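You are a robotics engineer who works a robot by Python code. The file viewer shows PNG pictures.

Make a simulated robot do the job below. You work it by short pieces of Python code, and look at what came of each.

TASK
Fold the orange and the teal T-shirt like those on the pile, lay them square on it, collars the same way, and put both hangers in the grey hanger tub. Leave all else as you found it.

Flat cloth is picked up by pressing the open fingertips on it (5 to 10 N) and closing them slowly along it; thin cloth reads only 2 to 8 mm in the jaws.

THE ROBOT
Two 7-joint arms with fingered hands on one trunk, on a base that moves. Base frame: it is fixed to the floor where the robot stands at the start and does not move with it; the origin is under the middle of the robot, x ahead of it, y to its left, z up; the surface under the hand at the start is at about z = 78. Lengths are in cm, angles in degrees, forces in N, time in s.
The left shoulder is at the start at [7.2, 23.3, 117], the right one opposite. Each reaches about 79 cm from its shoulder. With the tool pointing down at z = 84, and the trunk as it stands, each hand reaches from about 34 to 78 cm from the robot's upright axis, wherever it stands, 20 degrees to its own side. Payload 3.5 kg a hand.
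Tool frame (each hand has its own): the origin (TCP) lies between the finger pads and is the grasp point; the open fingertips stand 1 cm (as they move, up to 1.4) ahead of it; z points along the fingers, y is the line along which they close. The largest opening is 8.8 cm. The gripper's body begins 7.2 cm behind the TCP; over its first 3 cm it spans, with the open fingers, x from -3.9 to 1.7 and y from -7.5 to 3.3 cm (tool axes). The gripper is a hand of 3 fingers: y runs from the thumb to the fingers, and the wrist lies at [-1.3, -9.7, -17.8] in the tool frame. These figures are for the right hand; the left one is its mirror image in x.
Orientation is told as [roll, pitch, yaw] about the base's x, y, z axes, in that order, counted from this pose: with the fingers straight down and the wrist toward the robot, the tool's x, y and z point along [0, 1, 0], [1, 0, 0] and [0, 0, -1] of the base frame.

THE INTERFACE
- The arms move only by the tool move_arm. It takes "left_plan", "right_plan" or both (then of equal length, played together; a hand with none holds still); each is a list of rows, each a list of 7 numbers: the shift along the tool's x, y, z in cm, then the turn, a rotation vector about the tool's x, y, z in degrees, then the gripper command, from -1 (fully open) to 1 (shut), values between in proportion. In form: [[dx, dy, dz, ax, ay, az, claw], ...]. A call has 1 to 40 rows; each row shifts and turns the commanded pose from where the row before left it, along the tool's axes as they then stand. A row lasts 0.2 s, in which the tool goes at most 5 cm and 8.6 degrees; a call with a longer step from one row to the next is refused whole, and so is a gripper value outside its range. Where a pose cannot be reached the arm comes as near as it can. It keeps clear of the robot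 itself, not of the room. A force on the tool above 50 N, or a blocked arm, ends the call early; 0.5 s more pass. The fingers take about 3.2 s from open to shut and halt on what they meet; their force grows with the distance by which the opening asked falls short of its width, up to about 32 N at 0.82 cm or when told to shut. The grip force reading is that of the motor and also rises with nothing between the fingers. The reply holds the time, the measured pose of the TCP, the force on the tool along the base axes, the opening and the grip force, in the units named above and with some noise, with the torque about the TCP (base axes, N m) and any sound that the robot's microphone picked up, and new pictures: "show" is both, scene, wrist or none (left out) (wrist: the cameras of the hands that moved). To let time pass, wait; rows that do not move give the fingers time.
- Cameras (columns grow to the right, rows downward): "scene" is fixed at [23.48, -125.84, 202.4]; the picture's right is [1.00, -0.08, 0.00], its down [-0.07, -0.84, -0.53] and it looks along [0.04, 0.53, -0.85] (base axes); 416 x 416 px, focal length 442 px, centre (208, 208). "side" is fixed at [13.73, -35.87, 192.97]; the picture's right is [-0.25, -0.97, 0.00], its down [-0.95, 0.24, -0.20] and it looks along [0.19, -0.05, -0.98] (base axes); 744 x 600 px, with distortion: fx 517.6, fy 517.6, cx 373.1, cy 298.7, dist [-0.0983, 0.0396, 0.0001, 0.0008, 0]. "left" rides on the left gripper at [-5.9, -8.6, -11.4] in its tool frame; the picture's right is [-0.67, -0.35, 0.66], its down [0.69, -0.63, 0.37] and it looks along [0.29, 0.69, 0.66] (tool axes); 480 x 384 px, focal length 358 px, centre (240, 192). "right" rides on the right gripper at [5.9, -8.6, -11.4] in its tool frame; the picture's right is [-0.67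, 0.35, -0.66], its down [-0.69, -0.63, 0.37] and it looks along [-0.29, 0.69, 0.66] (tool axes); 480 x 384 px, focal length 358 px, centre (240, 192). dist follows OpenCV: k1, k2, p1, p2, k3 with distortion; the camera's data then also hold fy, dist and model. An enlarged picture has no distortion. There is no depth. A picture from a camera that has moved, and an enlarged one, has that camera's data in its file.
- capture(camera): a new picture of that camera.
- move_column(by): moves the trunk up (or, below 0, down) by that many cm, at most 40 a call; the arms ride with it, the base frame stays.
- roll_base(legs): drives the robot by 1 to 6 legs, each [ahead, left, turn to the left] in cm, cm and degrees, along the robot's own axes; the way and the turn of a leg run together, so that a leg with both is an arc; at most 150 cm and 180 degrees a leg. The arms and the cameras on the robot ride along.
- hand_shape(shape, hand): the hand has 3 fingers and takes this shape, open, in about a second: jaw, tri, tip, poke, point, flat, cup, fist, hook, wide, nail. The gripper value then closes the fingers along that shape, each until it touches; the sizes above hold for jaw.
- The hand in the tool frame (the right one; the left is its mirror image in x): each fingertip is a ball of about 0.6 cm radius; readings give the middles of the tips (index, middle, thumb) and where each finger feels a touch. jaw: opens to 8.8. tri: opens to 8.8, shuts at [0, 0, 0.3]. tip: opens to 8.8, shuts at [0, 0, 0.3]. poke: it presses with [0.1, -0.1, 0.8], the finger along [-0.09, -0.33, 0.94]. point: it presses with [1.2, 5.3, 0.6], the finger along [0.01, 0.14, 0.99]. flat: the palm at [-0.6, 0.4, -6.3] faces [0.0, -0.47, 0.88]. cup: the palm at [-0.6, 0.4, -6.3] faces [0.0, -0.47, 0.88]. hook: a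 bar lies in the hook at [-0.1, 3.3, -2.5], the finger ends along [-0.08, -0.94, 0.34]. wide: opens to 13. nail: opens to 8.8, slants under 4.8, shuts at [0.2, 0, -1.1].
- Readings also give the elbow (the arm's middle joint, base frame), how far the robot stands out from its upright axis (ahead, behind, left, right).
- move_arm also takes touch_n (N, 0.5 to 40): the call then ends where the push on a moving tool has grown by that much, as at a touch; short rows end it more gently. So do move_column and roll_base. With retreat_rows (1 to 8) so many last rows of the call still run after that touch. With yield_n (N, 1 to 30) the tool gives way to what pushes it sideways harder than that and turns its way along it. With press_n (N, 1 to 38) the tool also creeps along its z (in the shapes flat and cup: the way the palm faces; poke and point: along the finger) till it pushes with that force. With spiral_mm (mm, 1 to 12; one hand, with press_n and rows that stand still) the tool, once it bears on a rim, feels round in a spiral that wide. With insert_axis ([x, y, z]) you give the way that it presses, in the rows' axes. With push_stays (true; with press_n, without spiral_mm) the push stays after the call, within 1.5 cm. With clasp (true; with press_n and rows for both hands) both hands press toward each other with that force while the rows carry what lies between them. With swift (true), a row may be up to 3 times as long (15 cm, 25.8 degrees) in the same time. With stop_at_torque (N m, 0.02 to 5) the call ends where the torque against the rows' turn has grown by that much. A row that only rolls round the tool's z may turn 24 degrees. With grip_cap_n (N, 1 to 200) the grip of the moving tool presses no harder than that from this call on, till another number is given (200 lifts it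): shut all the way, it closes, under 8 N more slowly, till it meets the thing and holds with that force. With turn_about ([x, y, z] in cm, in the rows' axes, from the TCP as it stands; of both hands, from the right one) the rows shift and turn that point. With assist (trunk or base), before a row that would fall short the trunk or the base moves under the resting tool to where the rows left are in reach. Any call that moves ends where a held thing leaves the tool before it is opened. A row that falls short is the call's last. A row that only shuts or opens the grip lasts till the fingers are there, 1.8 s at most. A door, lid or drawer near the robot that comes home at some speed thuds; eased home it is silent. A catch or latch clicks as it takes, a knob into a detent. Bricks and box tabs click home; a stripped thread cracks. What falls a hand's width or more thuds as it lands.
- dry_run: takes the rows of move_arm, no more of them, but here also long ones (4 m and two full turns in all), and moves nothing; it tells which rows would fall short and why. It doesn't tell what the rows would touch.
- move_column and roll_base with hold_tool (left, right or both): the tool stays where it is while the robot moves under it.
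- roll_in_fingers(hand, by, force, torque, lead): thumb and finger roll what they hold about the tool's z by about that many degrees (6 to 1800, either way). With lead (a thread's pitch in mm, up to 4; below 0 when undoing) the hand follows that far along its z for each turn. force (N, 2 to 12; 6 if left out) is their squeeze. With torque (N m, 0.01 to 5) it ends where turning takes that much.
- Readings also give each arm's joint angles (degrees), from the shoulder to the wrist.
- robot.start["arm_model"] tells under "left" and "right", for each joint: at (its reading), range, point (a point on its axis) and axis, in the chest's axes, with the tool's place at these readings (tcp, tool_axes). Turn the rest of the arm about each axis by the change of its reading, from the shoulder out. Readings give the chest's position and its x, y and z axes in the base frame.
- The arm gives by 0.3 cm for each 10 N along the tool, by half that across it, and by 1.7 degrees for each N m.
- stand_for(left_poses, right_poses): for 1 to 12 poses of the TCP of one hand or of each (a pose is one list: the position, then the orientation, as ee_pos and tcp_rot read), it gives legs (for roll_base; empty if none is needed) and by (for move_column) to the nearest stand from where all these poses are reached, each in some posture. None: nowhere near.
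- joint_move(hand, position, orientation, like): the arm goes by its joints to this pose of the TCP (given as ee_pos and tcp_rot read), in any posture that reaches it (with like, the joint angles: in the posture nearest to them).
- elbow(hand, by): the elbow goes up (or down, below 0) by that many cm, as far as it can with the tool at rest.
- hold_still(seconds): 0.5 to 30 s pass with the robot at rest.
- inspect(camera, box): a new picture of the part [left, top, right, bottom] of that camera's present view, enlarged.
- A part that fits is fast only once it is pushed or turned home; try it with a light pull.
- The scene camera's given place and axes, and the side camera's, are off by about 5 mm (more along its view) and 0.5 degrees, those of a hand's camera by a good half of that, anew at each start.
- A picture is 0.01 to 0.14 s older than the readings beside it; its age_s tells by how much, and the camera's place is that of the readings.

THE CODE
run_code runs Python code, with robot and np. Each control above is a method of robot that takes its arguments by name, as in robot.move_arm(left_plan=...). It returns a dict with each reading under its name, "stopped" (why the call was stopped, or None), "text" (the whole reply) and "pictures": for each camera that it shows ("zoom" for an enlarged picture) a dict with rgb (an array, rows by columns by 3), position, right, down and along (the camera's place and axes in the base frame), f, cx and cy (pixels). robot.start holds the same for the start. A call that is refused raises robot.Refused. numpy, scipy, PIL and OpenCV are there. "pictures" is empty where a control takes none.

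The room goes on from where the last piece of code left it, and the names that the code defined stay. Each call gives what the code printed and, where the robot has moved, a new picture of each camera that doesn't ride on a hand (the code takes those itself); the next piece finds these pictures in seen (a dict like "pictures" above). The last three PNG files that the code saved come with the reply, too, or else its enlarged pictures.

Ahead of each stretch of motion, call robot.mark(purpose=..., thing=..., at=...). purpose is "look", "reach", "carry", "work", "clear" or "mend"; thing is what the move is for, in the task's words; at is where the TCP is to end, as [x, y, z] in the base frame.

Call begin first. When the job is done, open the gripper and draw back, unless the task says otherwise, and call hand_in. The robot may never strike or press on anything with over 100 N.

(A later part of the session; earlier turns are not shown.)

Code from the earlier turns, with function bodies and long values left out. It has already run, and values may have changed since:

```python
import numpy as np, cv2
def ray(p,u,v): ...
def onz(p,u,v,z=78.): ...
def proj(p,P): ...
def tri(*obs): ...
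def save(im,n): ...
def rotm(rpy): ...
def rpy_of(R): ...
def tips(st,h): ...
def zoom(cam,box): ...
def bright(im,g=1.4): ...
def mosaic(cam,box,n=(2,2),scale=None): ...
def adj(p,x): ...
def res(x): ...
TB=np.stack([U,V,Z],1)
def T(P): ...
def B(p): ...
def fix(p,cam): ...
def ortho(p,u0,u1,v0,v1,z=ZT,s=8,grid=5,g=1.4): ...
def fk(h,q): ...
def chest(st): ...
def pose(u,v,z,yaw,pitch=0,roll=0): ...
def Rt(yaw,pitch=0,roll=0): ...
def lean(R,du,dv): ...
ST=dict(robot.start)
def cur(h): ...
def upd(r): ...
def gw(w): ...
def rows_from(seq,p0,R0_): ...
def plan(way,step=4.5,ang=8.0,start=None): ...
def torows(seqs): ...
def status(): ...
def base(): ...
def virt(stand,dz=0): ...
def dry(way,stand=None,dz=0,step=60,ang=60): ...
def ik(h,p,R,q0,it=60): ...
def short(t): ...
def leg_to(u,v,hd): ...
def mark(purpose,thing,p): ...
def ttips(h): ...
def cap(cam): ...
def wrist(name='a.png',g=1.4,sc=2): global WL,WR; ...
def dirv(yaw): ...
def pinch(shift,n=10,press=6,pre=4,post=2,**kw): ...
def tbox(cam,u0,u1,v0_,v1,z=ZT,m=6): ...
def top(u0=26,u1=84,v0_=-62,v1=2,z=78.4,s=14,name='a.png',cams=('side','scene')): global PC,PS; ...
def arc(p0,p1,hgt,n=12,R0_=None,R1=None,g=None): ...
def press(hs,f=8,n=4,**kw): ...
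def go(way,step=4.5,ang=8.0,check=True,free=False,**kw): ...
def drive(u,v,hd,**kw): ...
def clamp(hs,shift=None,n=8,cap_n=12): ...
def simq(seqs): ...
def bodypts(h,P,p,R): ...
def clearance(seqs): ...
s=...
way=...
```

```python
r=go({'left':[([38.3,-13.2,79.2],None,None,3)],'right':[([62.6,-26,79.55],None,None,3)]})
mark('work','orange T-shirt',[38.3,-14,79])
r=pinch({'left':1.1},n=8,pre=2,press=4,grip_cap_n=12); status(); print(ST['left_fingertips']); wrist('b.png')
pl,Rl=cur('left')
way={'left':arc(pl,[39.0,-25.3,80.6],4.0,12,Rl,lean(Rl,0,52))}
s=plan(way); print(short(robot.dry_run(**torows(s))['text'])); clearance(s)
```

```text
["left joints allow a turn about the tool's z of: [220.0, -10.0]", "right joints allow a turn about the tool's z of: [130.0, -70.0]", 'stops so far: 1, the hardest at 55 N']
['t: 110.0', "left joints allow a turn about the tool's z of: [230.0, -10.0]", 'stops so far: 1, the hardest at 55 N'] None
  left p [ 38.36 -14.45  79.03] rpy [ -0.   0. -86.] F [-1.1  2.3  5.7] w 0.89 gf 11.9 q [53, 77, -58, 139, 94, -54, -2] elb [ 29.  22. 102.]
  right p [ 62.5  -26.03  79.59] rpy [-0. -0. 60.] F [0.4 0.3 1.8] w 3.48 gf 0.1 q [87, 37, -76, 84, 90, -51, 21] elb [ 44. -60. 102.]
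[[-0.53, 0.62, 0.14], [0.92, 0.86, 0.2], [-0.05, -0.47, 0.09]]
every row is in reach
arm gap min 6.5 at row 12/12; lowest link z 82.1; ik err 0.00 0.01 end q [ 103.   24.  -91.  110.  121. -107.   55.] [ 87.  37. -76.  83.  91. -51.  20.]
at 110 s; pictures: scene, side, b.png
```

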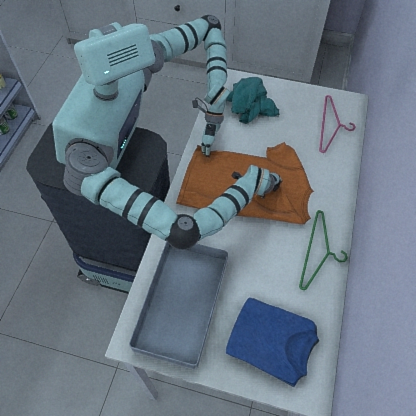

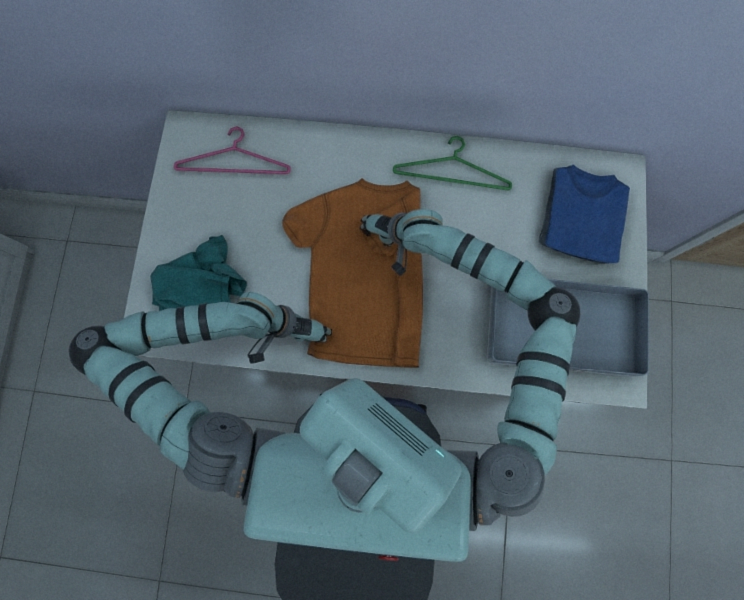

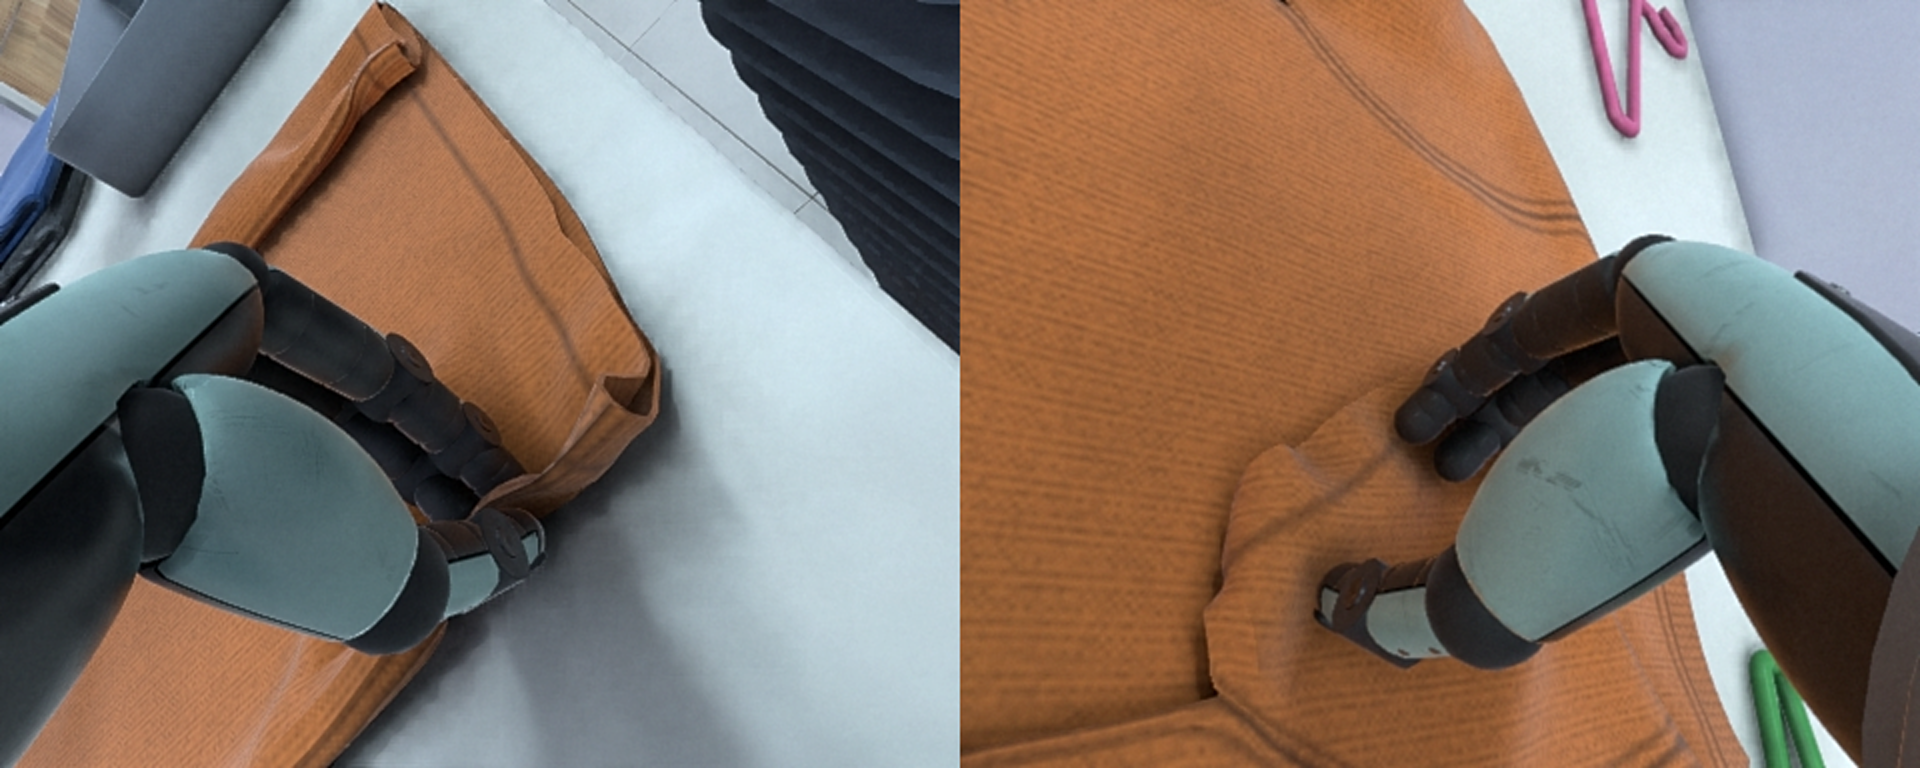

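```python
mark('work','orange T-shirt',[39,-24.8,80.5])
r=go({'left':arc(pl,[39.0,-24.8,80.5],3.5,12,Rl,lean(Rl,0,52))}); status(); wrist('b.png'); top(v0_=-50,v1=4)
```

```text
["left joints allow a turn about the tool's z of: [60.0, -50.0]", 'stops so far: 1, the hardest at 55 N']
  left p [ 39.03 -24.78  80.3 ] rpy [  5.  52. -84.] F [1.4 3.  0.6] w 0.55 gf 11.9 q [103, 25, -92, 112, 120, -106, 55] elb [ 46.  -6. 108.]
  right p [ 62.53 -26.12  79.58] rpy [ 0. -0. 60.] F [0.  0.5 1.7] w 3.48 gf 0.0 q [87, 37, -76, 84, 90, -51, 21] elb [ 44. -60. 103.]
at 114 s; pictures: scene, side, b.png, a.png
```

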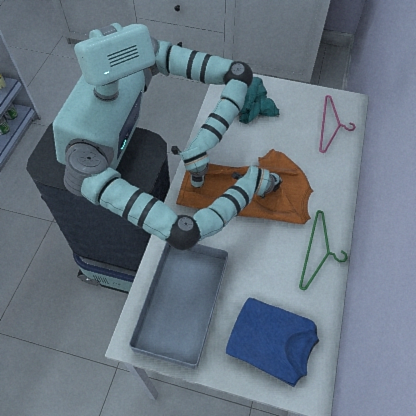

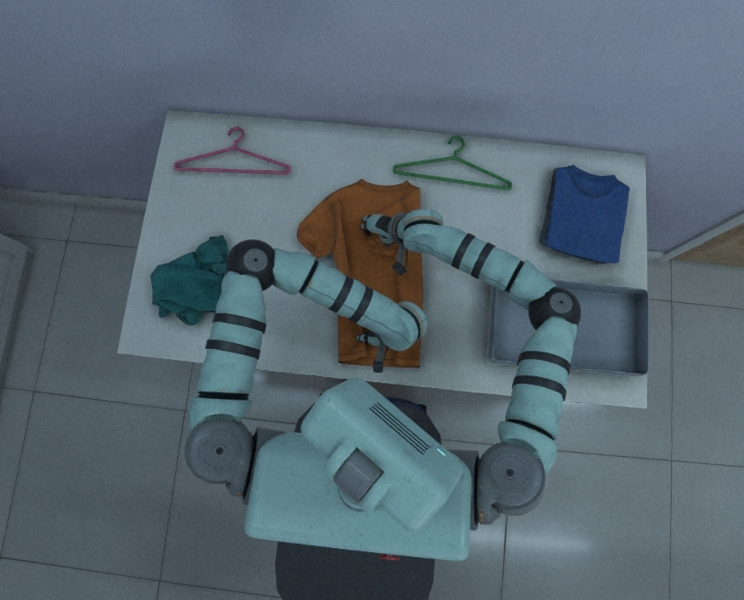

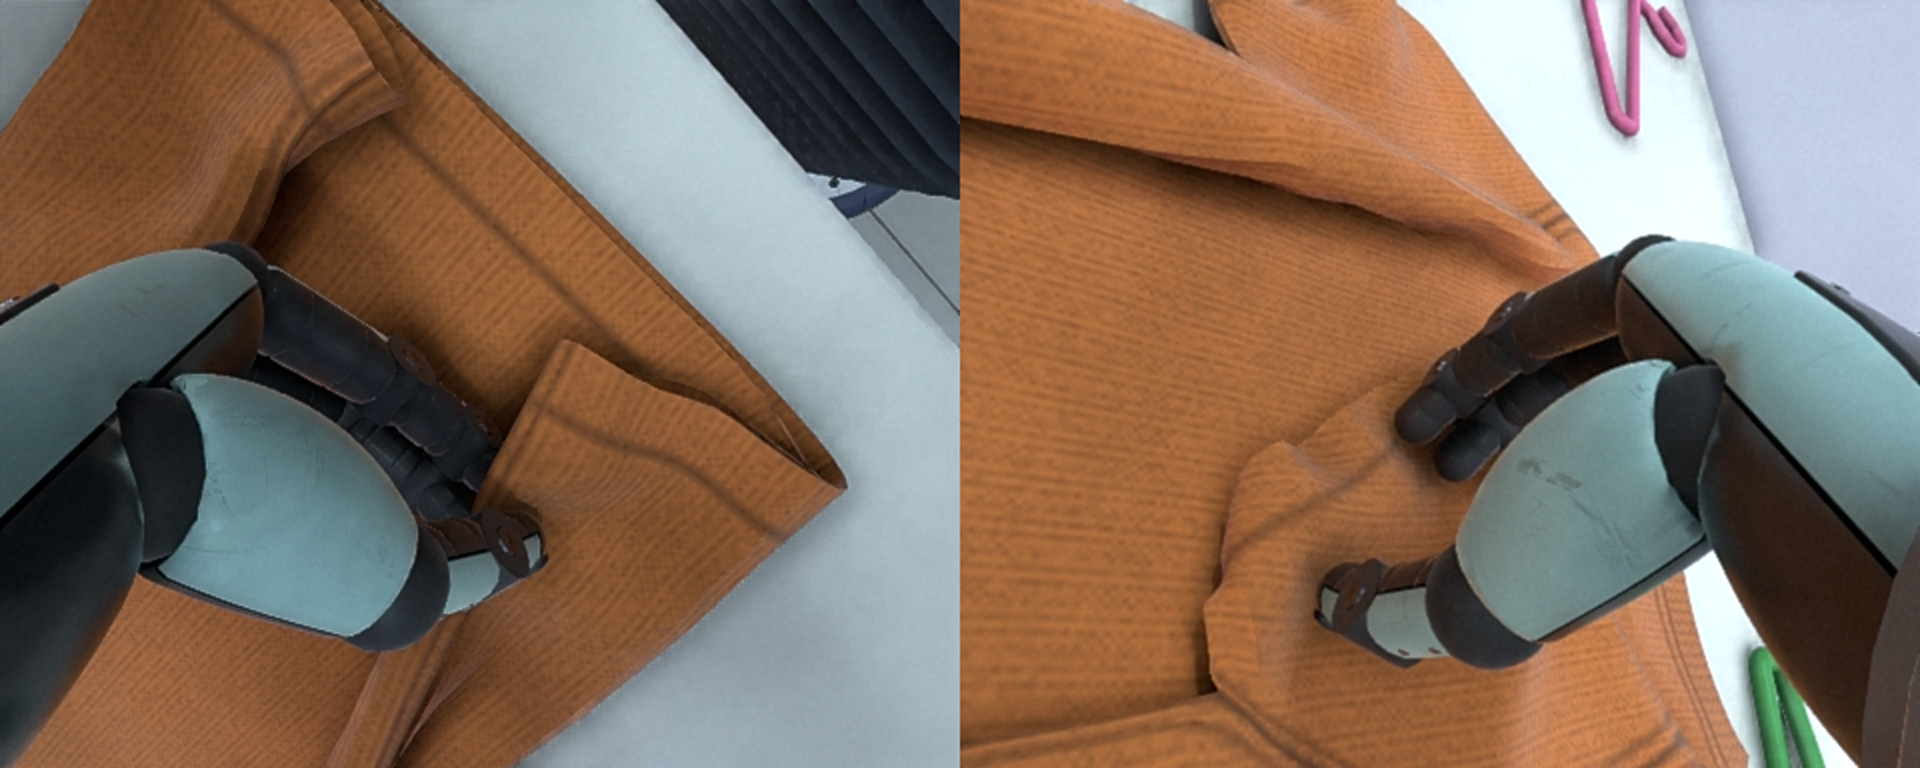

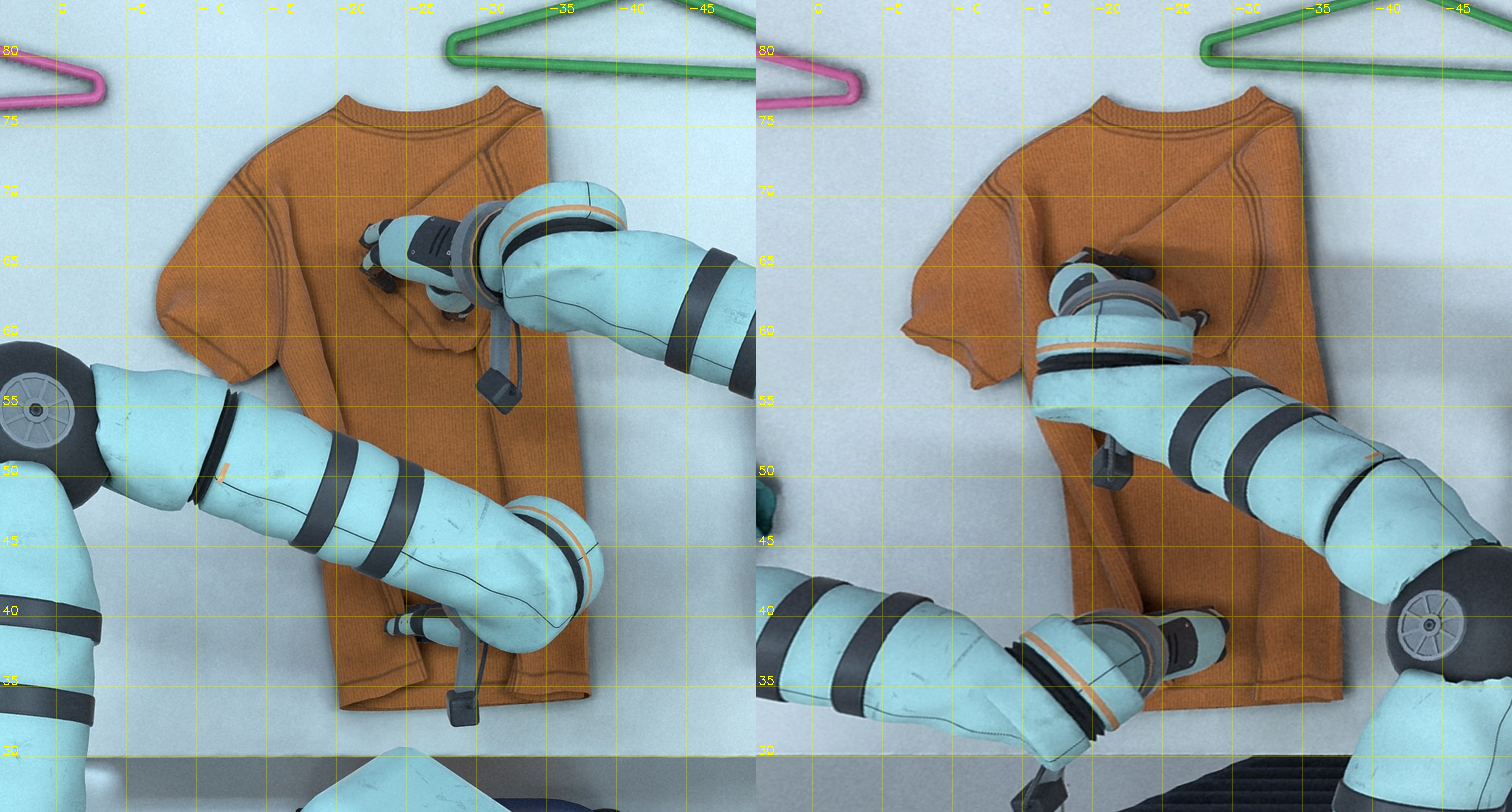

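```python
pl,Rl=cur('left')
mark('reach','orange T-shirt',[62,-8.5,80])
r=go({'left':[([39.1,-25.7,80.5],None,None,2),([39.1,-25.9,80.95],None,gw(2.0),4),([39.4,-29,83],None,None,2)]},free=True)
way={'left':[([43,-26,88],lean(Rt(-84),0,36),gw(3.0)),([53,-14,88],lean(Rt(-76),0,14),None),([61,-8.5,85],Rt(-70),None)],
     'right':[([62.5,-28,84],None,None),([59,-38,88],Rt(60),None),([54,-44,90],Rt(62),None)]}
clearance(plan(way)); r=go(way,free=True); status(); wrist('b.png')
z=zoom('scene',tbox('scene',54,72,-18,-3,z=80,m=2)); save(cv2.resize(bright(z['rgb'],1.5),None,fx=2,fy=2,interpolation=cv2.INTER_CUBIC),'c.png'); ZC=fix(z,'scene')
top(v0_=-50,v1=4)
```

```text
["left joints allow a turn about the tool's z of: [50.0, -40.0]", 'stops so far: 1, the hardest at 55 N']
arm gap min 4.4 at row 3/10; lowest link z 85.8; ik err 0.01 0.00 end q [ 65.  64. -46.  93. 119. -73. -14.] [ 84.  78. -68. 118. 110. -55.  11.]
   ["left joints allow a turn about the tool's z of: [70.0, -120.0]", "right joints allow a turn about the tool's z of: [150.0, -80.0]", 'stops so far: 1, the hardest at 55 N']
  left p [60.94 -8.56 85.02] rpy [  0.  -0. -70.] F [0.1 0.6 0.8] w 2.81 gf 0.1 q [65, 65, -46, 95, 119, -73, -14] elb [ 35.  17. 102.]
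  right p [ 53.94 -43.83  90.07] rpy [-0.  0. 62.] F [-0.4  1.4  0.5] w 3.48 gf 0.0 q [84, 78, -67, 119, 109, -56, 14] elb [ 33. -76. 110.]
at 119 s; pictures: scene, side, b.png, c.png, a.png
```

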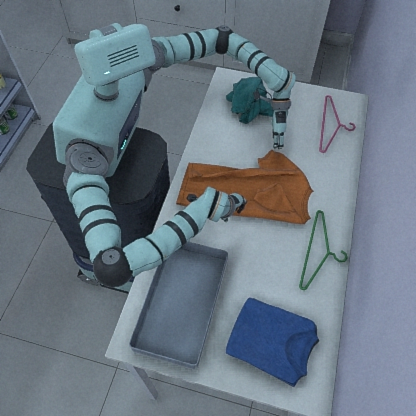

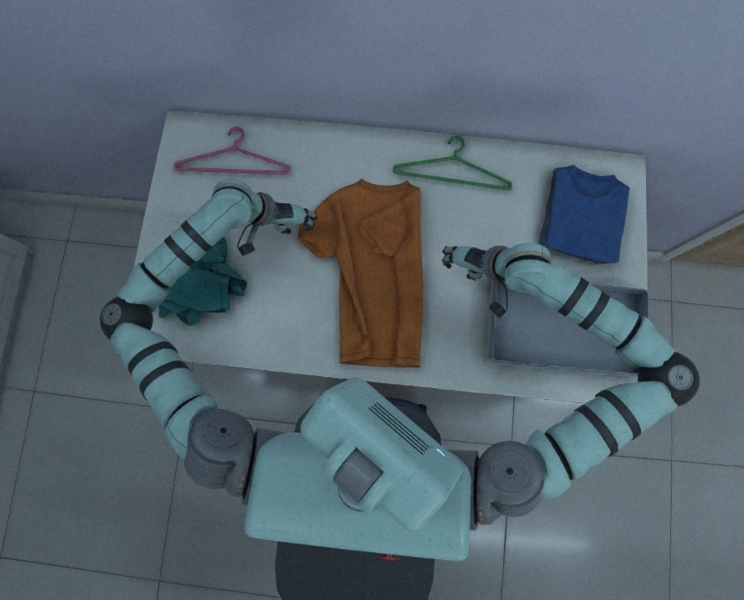

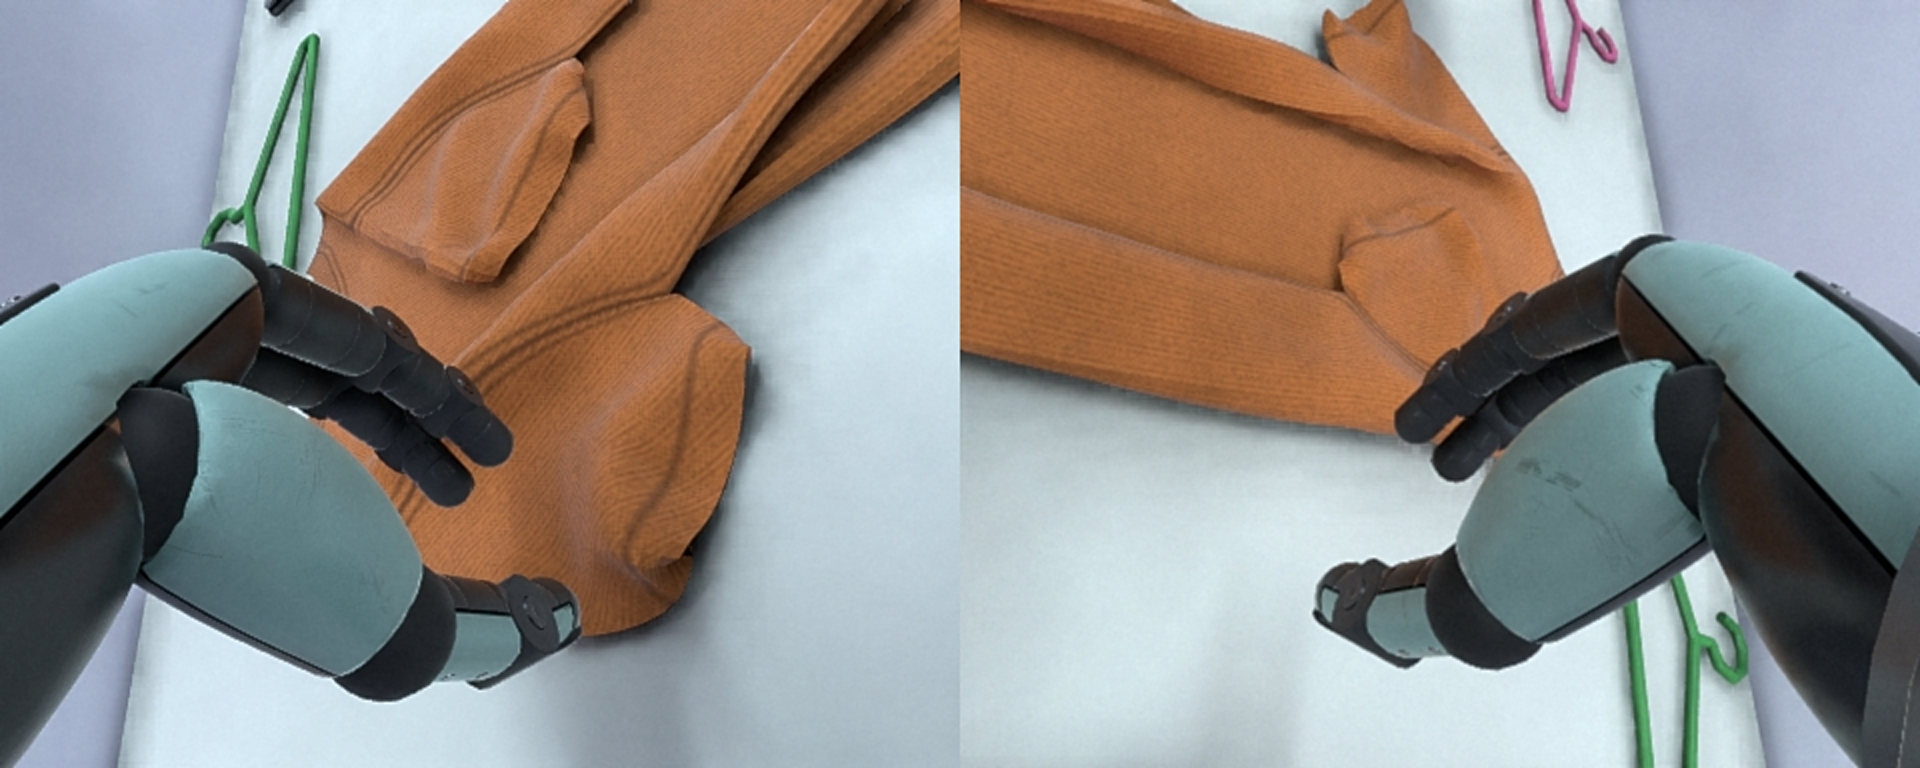

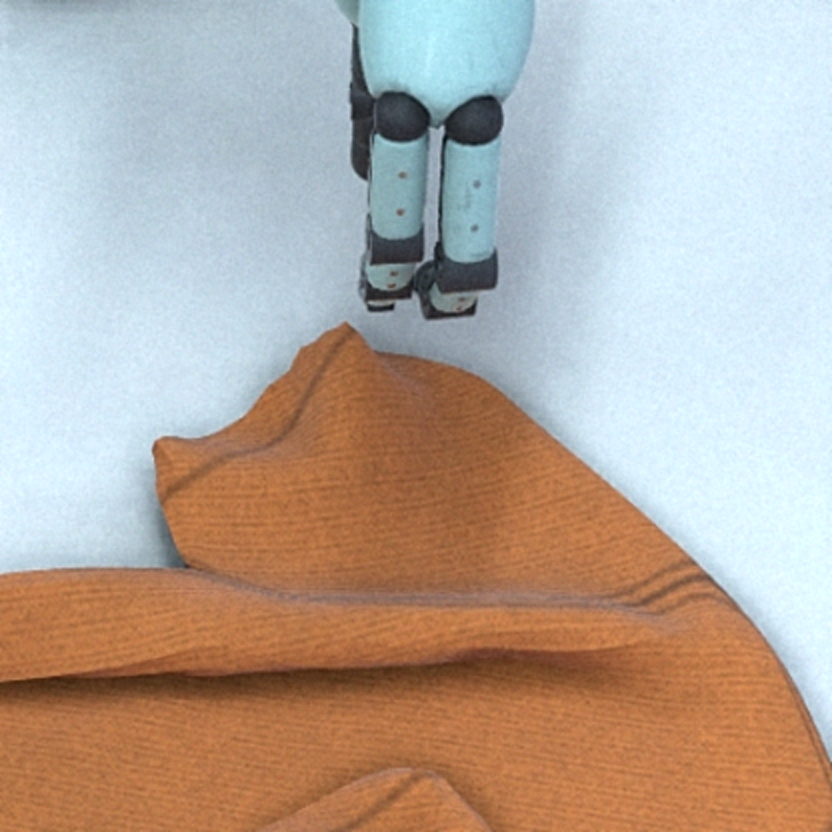

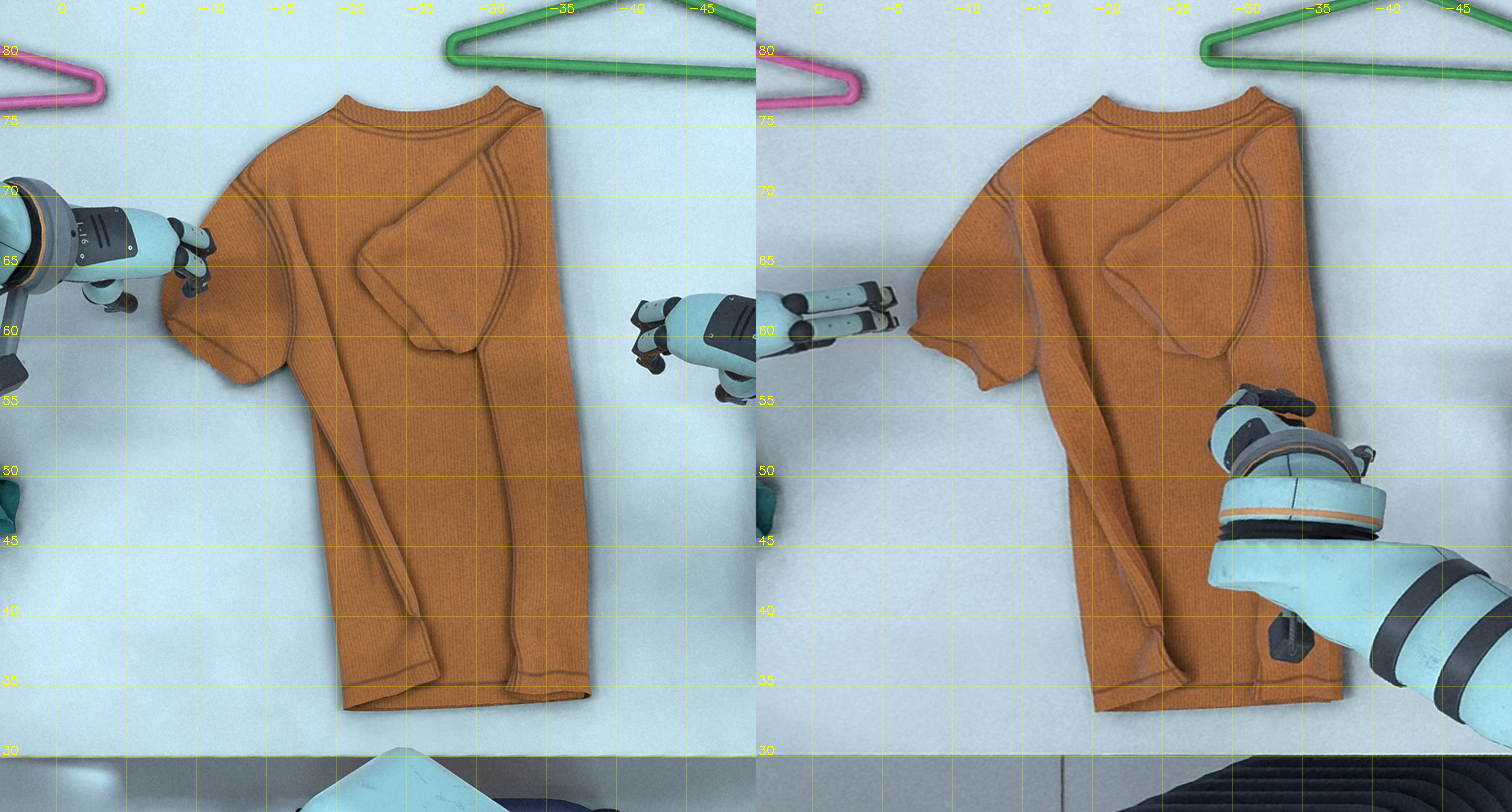

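```python
print(T(onz(WL,682/2,598/2,78.6)),T(onz(WL,620/2,633/2,78.6)))
r=go({'left':[([62.8,-8.1,82.5],Rt(-82),gw(3.0),2),([62.9,-8.2,79.2],Rt(-84),None,3)]})
mark('work','orange T-shirt',[66.5,-29.3,81])
r=pinch({'left':1.0},n=8,pre=2,press=4,grip_cap_n=12); status(); wrist('b.png')
pl,Rl=cur('left')
for ln in (50,42,34,26):
    way={'left':arc(pl,[66.5,-29.3,81.0],8.0,14,Rl,lean(Rt(-84),0,ln))}
    t=robot.dry_run(**torows(plan(way)))['text']; print(ln,short(t))
    if 'every row' in t: break
```

```text
[60.43 -7.74 78.6 ] [62.44 -7.34 78.6 ]
   ["left joints allow a turn about the tool's z of: [200.0, -140.0]", 'stops so far: 1, the hardest at 55 N']
['t: 123.0', "left joints allow a turn about the tool's z of: [200.0, -140.0]", 'stops so far: 1, the hardest at 55 N'] None
  left p [62.97 -9.17 79.01] rpy [ -0.   0. -84.] F [1.4 0.5 4.9] w 0.67 gf 12.0 q [65, 54, -47, 78, 125, -81, -35] elb [37. 13. 98.]
  right p [ 53.92 -43.87  90.08] rpy [-0.  0. 62.] F [-0.6  1.4  1. ] w 3.48 gf 0.1 q [84, 78, -67, 119, 109, -56, 14] elb [ 33. -76. 110.]
50 left hand would fall short: row 13, 14 (row 13: the arm is stretched; short by 0.8 cm and 2.0 degrees; the last pose is in reach with the trunk moved by -15.0 cm; with assist the robot looks for a place from which the rows are in reach)
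42 every row is in reach
at 123 s; pictures: scene, side, b.png
```

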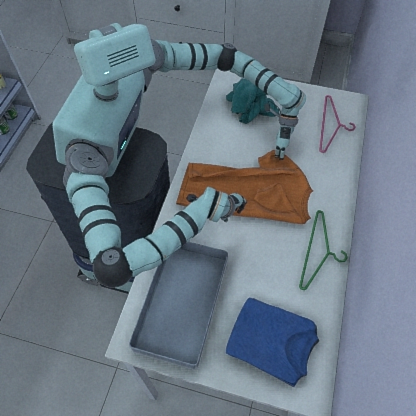

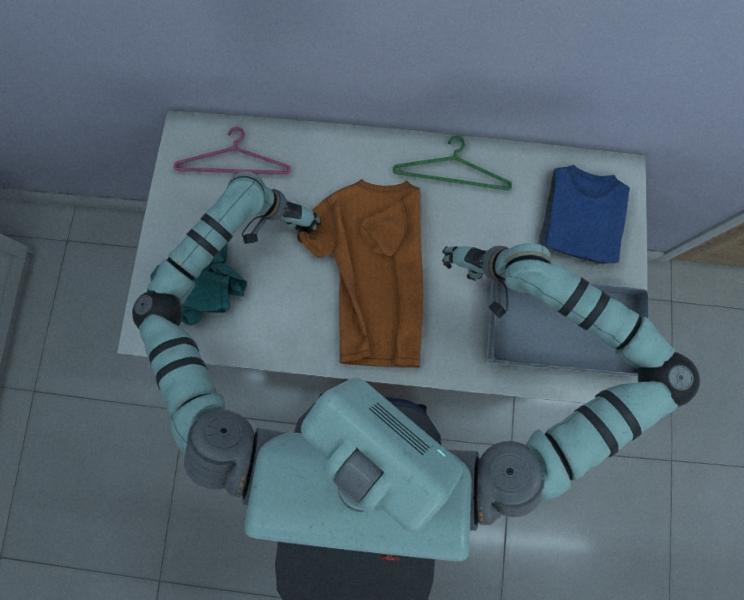

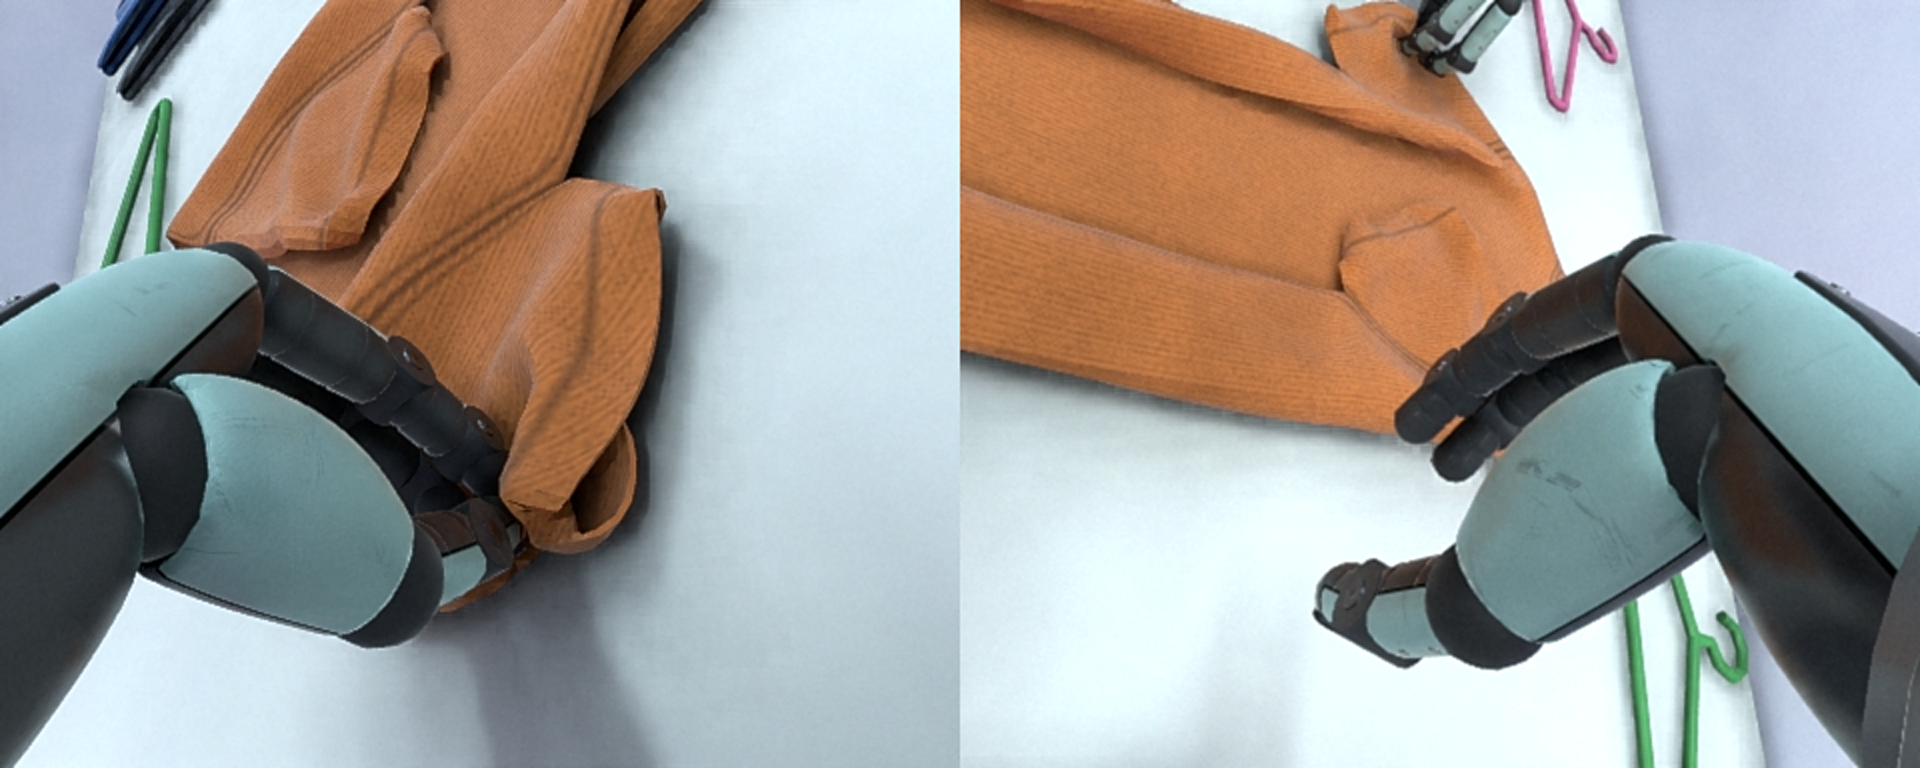

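```python
way={'left':arc(pl,[66.3,-28.6,81.0],9.0,14,Rl,lean(Rt(-84),0,42))}; clearance(plan(way))
r=go(way); status(); wrist('b.png'); top(v0_=-50,v1=4)
```

```text
arm gap min 7.6 at row 14/14; lowest link z 83.5; ik err 0.02 0.00 end q [ 101.    1.  -74.   20.  111. -101.  -14.] [ 84.  78. -67. 118. 109. -56.  13.]
STOPPED stopped in row 6 (left hand): the held thing left the tool; the commanded pose is now the measured one ['stopped in row 6 (left hand): the held thing left the tool; the commanded pose is now the measured one']
Traceback (most recent call last):
  File "code46", line 3, in <module>
    r=go(way); status(); wrist('b.png'); top(v0_=-50,v1=4)
  File "code36", line 24, in go
    raise RuntimeError('stopped')
RuntimeError: stopped
at 125 s; pictures: scene, side
```

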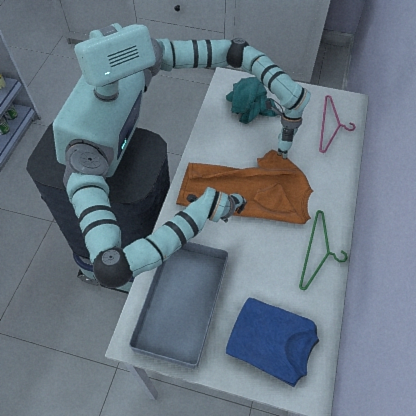

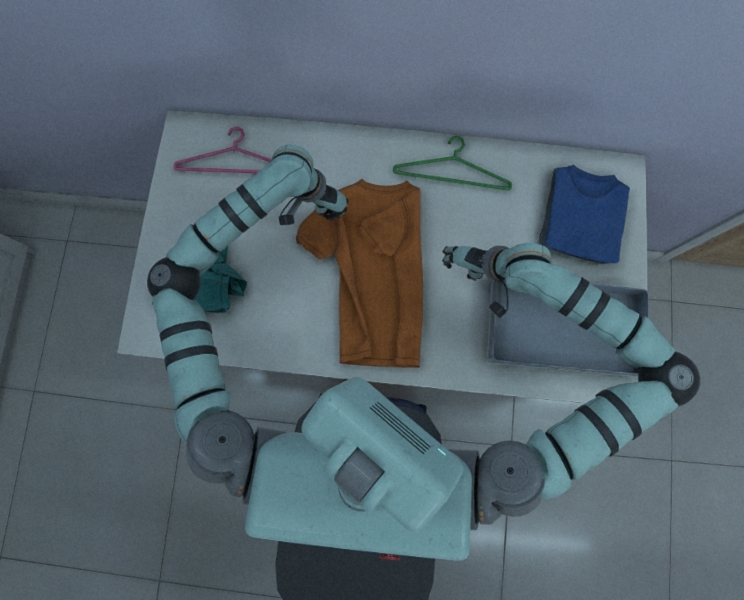

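```python
status(); print(ST['left_fingertips']); wrist('b.png')
z=zoom('scene',tbox('scene',54,72,-18,-3,z=80,m=2)); save(cv2.resize(bright(z['rgb'],1.5),None,fx=2,fy=2,interpolation=cv2.INTER_CUBIC),'c.png'); ZC=fix(z,'scene')
top(u0=50,u1=80,v0_=-30,v1=0,s=24)
```

```text
left p [ 63.95 -14.74  87.56] rpy [  1.  15. -84.] F [ 0.3  1.6 -0.7] w 0.0 gf 5.8 q [85, 49, -57, 80, 123, -94, -11] elb [ 42.   9. 105.]
  right p [ 53.95 -43.89  90.06] rpy [-0.  0. 62.] F [-0.   1.5  0.6] w 3.48 gf 0.2 q [84, 78, -67, 119, 109, -56, 14] elb [ 33. -76. 110.]
[[-0.48, 0.55, 0.38], [0.97, 0.41, 0.26], [-0.02, -0.39, 0.22]]
at 125 s; pictures: b.png, c.png, a.png
```

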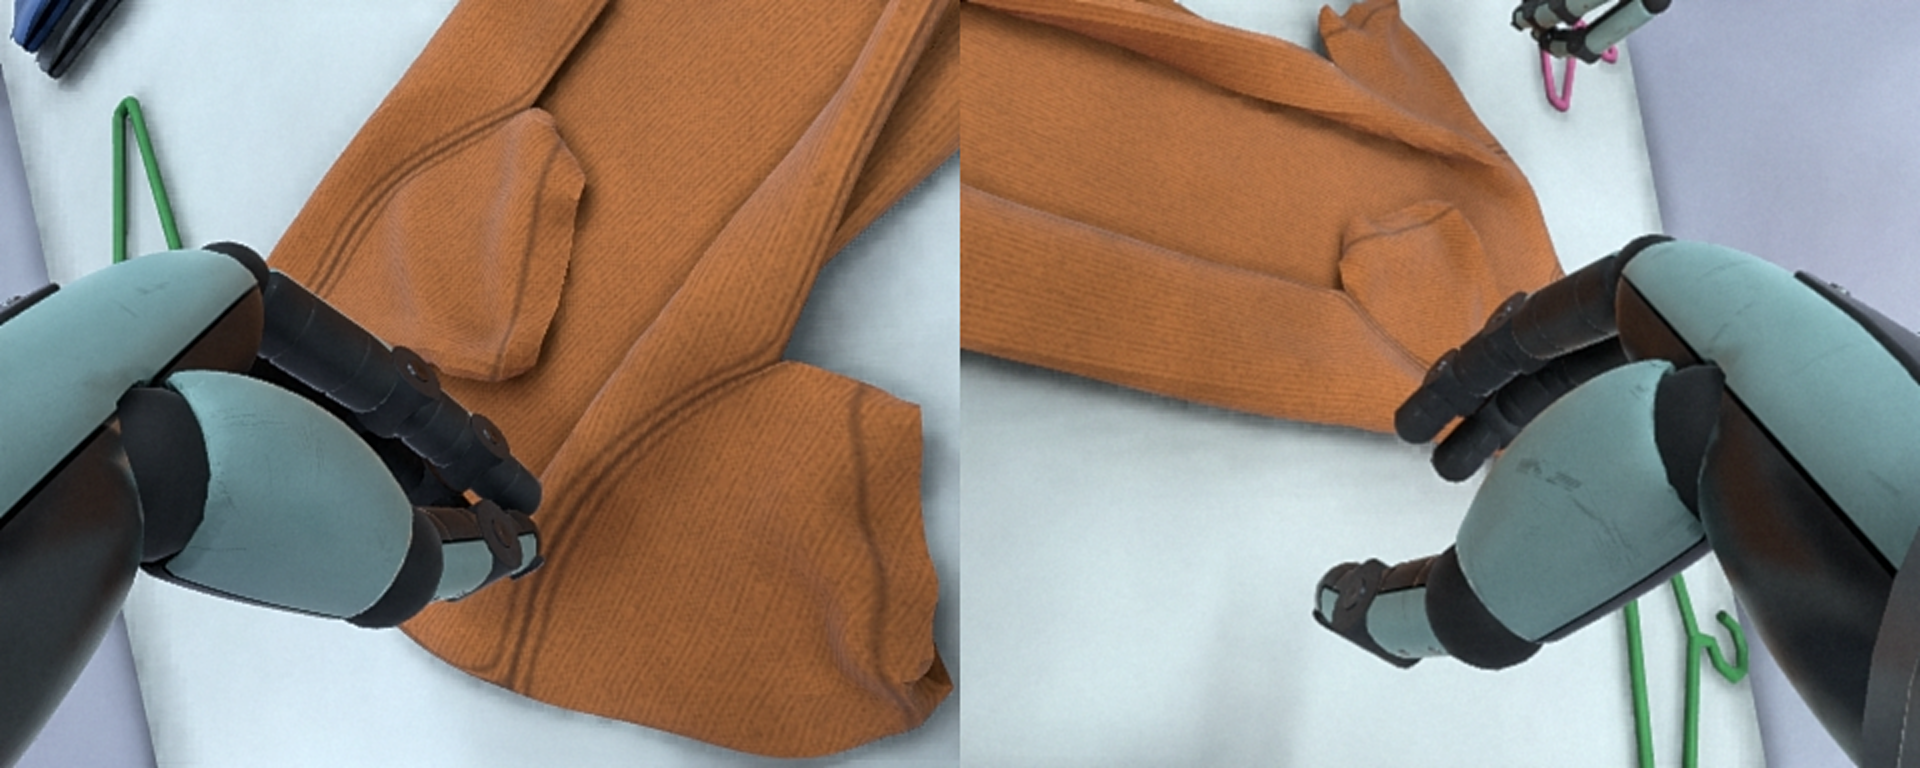

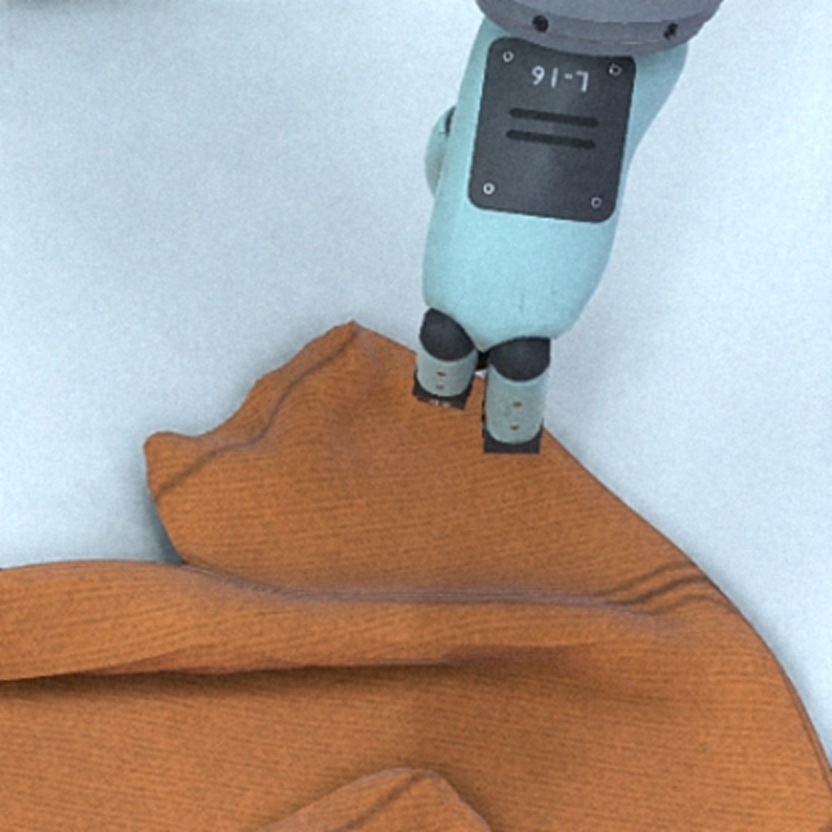

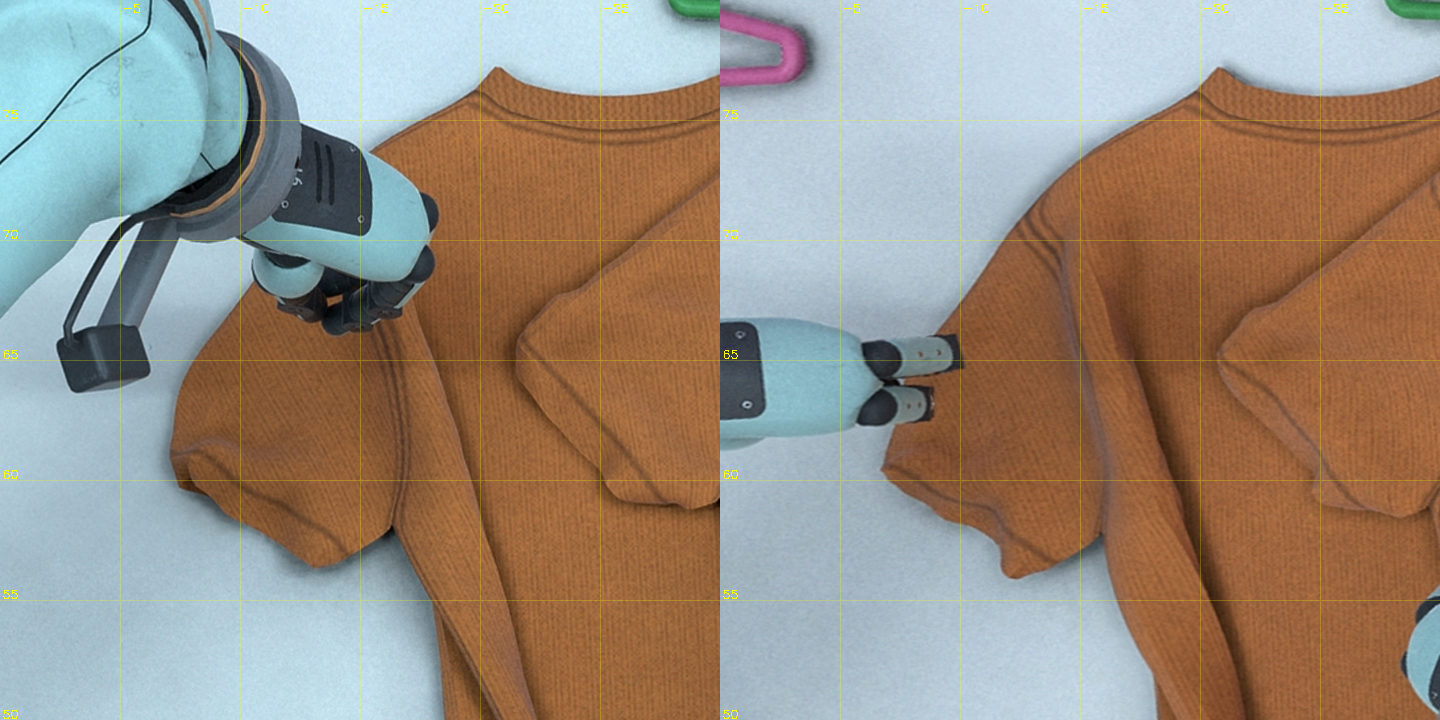

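```python
mark('mend','orange T-shirt',[62.5,-9,79])
r=go({'left':[([62.5,-9.5,84.5],Rt(-84),gw(4.2),6),([62.4,-8.9,79.25],None,None,4)]},free=True); print(ttips('left'))
r=pinch({'left':1.4},n=10,pre=3,press=6,grip_cap_n=20); status(); print(ST['left_fingertips']); wrist('b.png')
```

```text
["left joints allow a turn about the tool's z of: [200.0, -140.0]", 'stops so far: 1, the hardest at 55 N']
[[ 62.26 -11.64  78.85]
 [ 63.55 -11.44  78.78]
 [ 62.15  -6.13  78.96]]
['t: 130.6', "left joints allow a turn about the tool's z of: [200.0, -140.0]", 'stops so far: 1, the hardest at 55 N'] None
  left p [ 62.5  -10.29  78.97] rpy [  0.   0. -84.] F [-0.1  1.4  6.4] w 0.48 gf 20.4 q [64, 53, -46, 80, 123, -80, -33] elb [37. 13. 98.]
  right p [ 53.89 -43.85  90.1 ] rpy [-0.  0. 62.] F [-0.5  1.9  1.4] w 3.48 gf 0.2 q [84, 78, -67, 119, 109, -56, 13] elb [ 33. -76. 110.]
[[-0.52, 0.42, 0.15], [0.9, 0.76, 0.16], [0.27, -0.1, -0.01]]
at 131 s; pictures: scene, side, b.png
```

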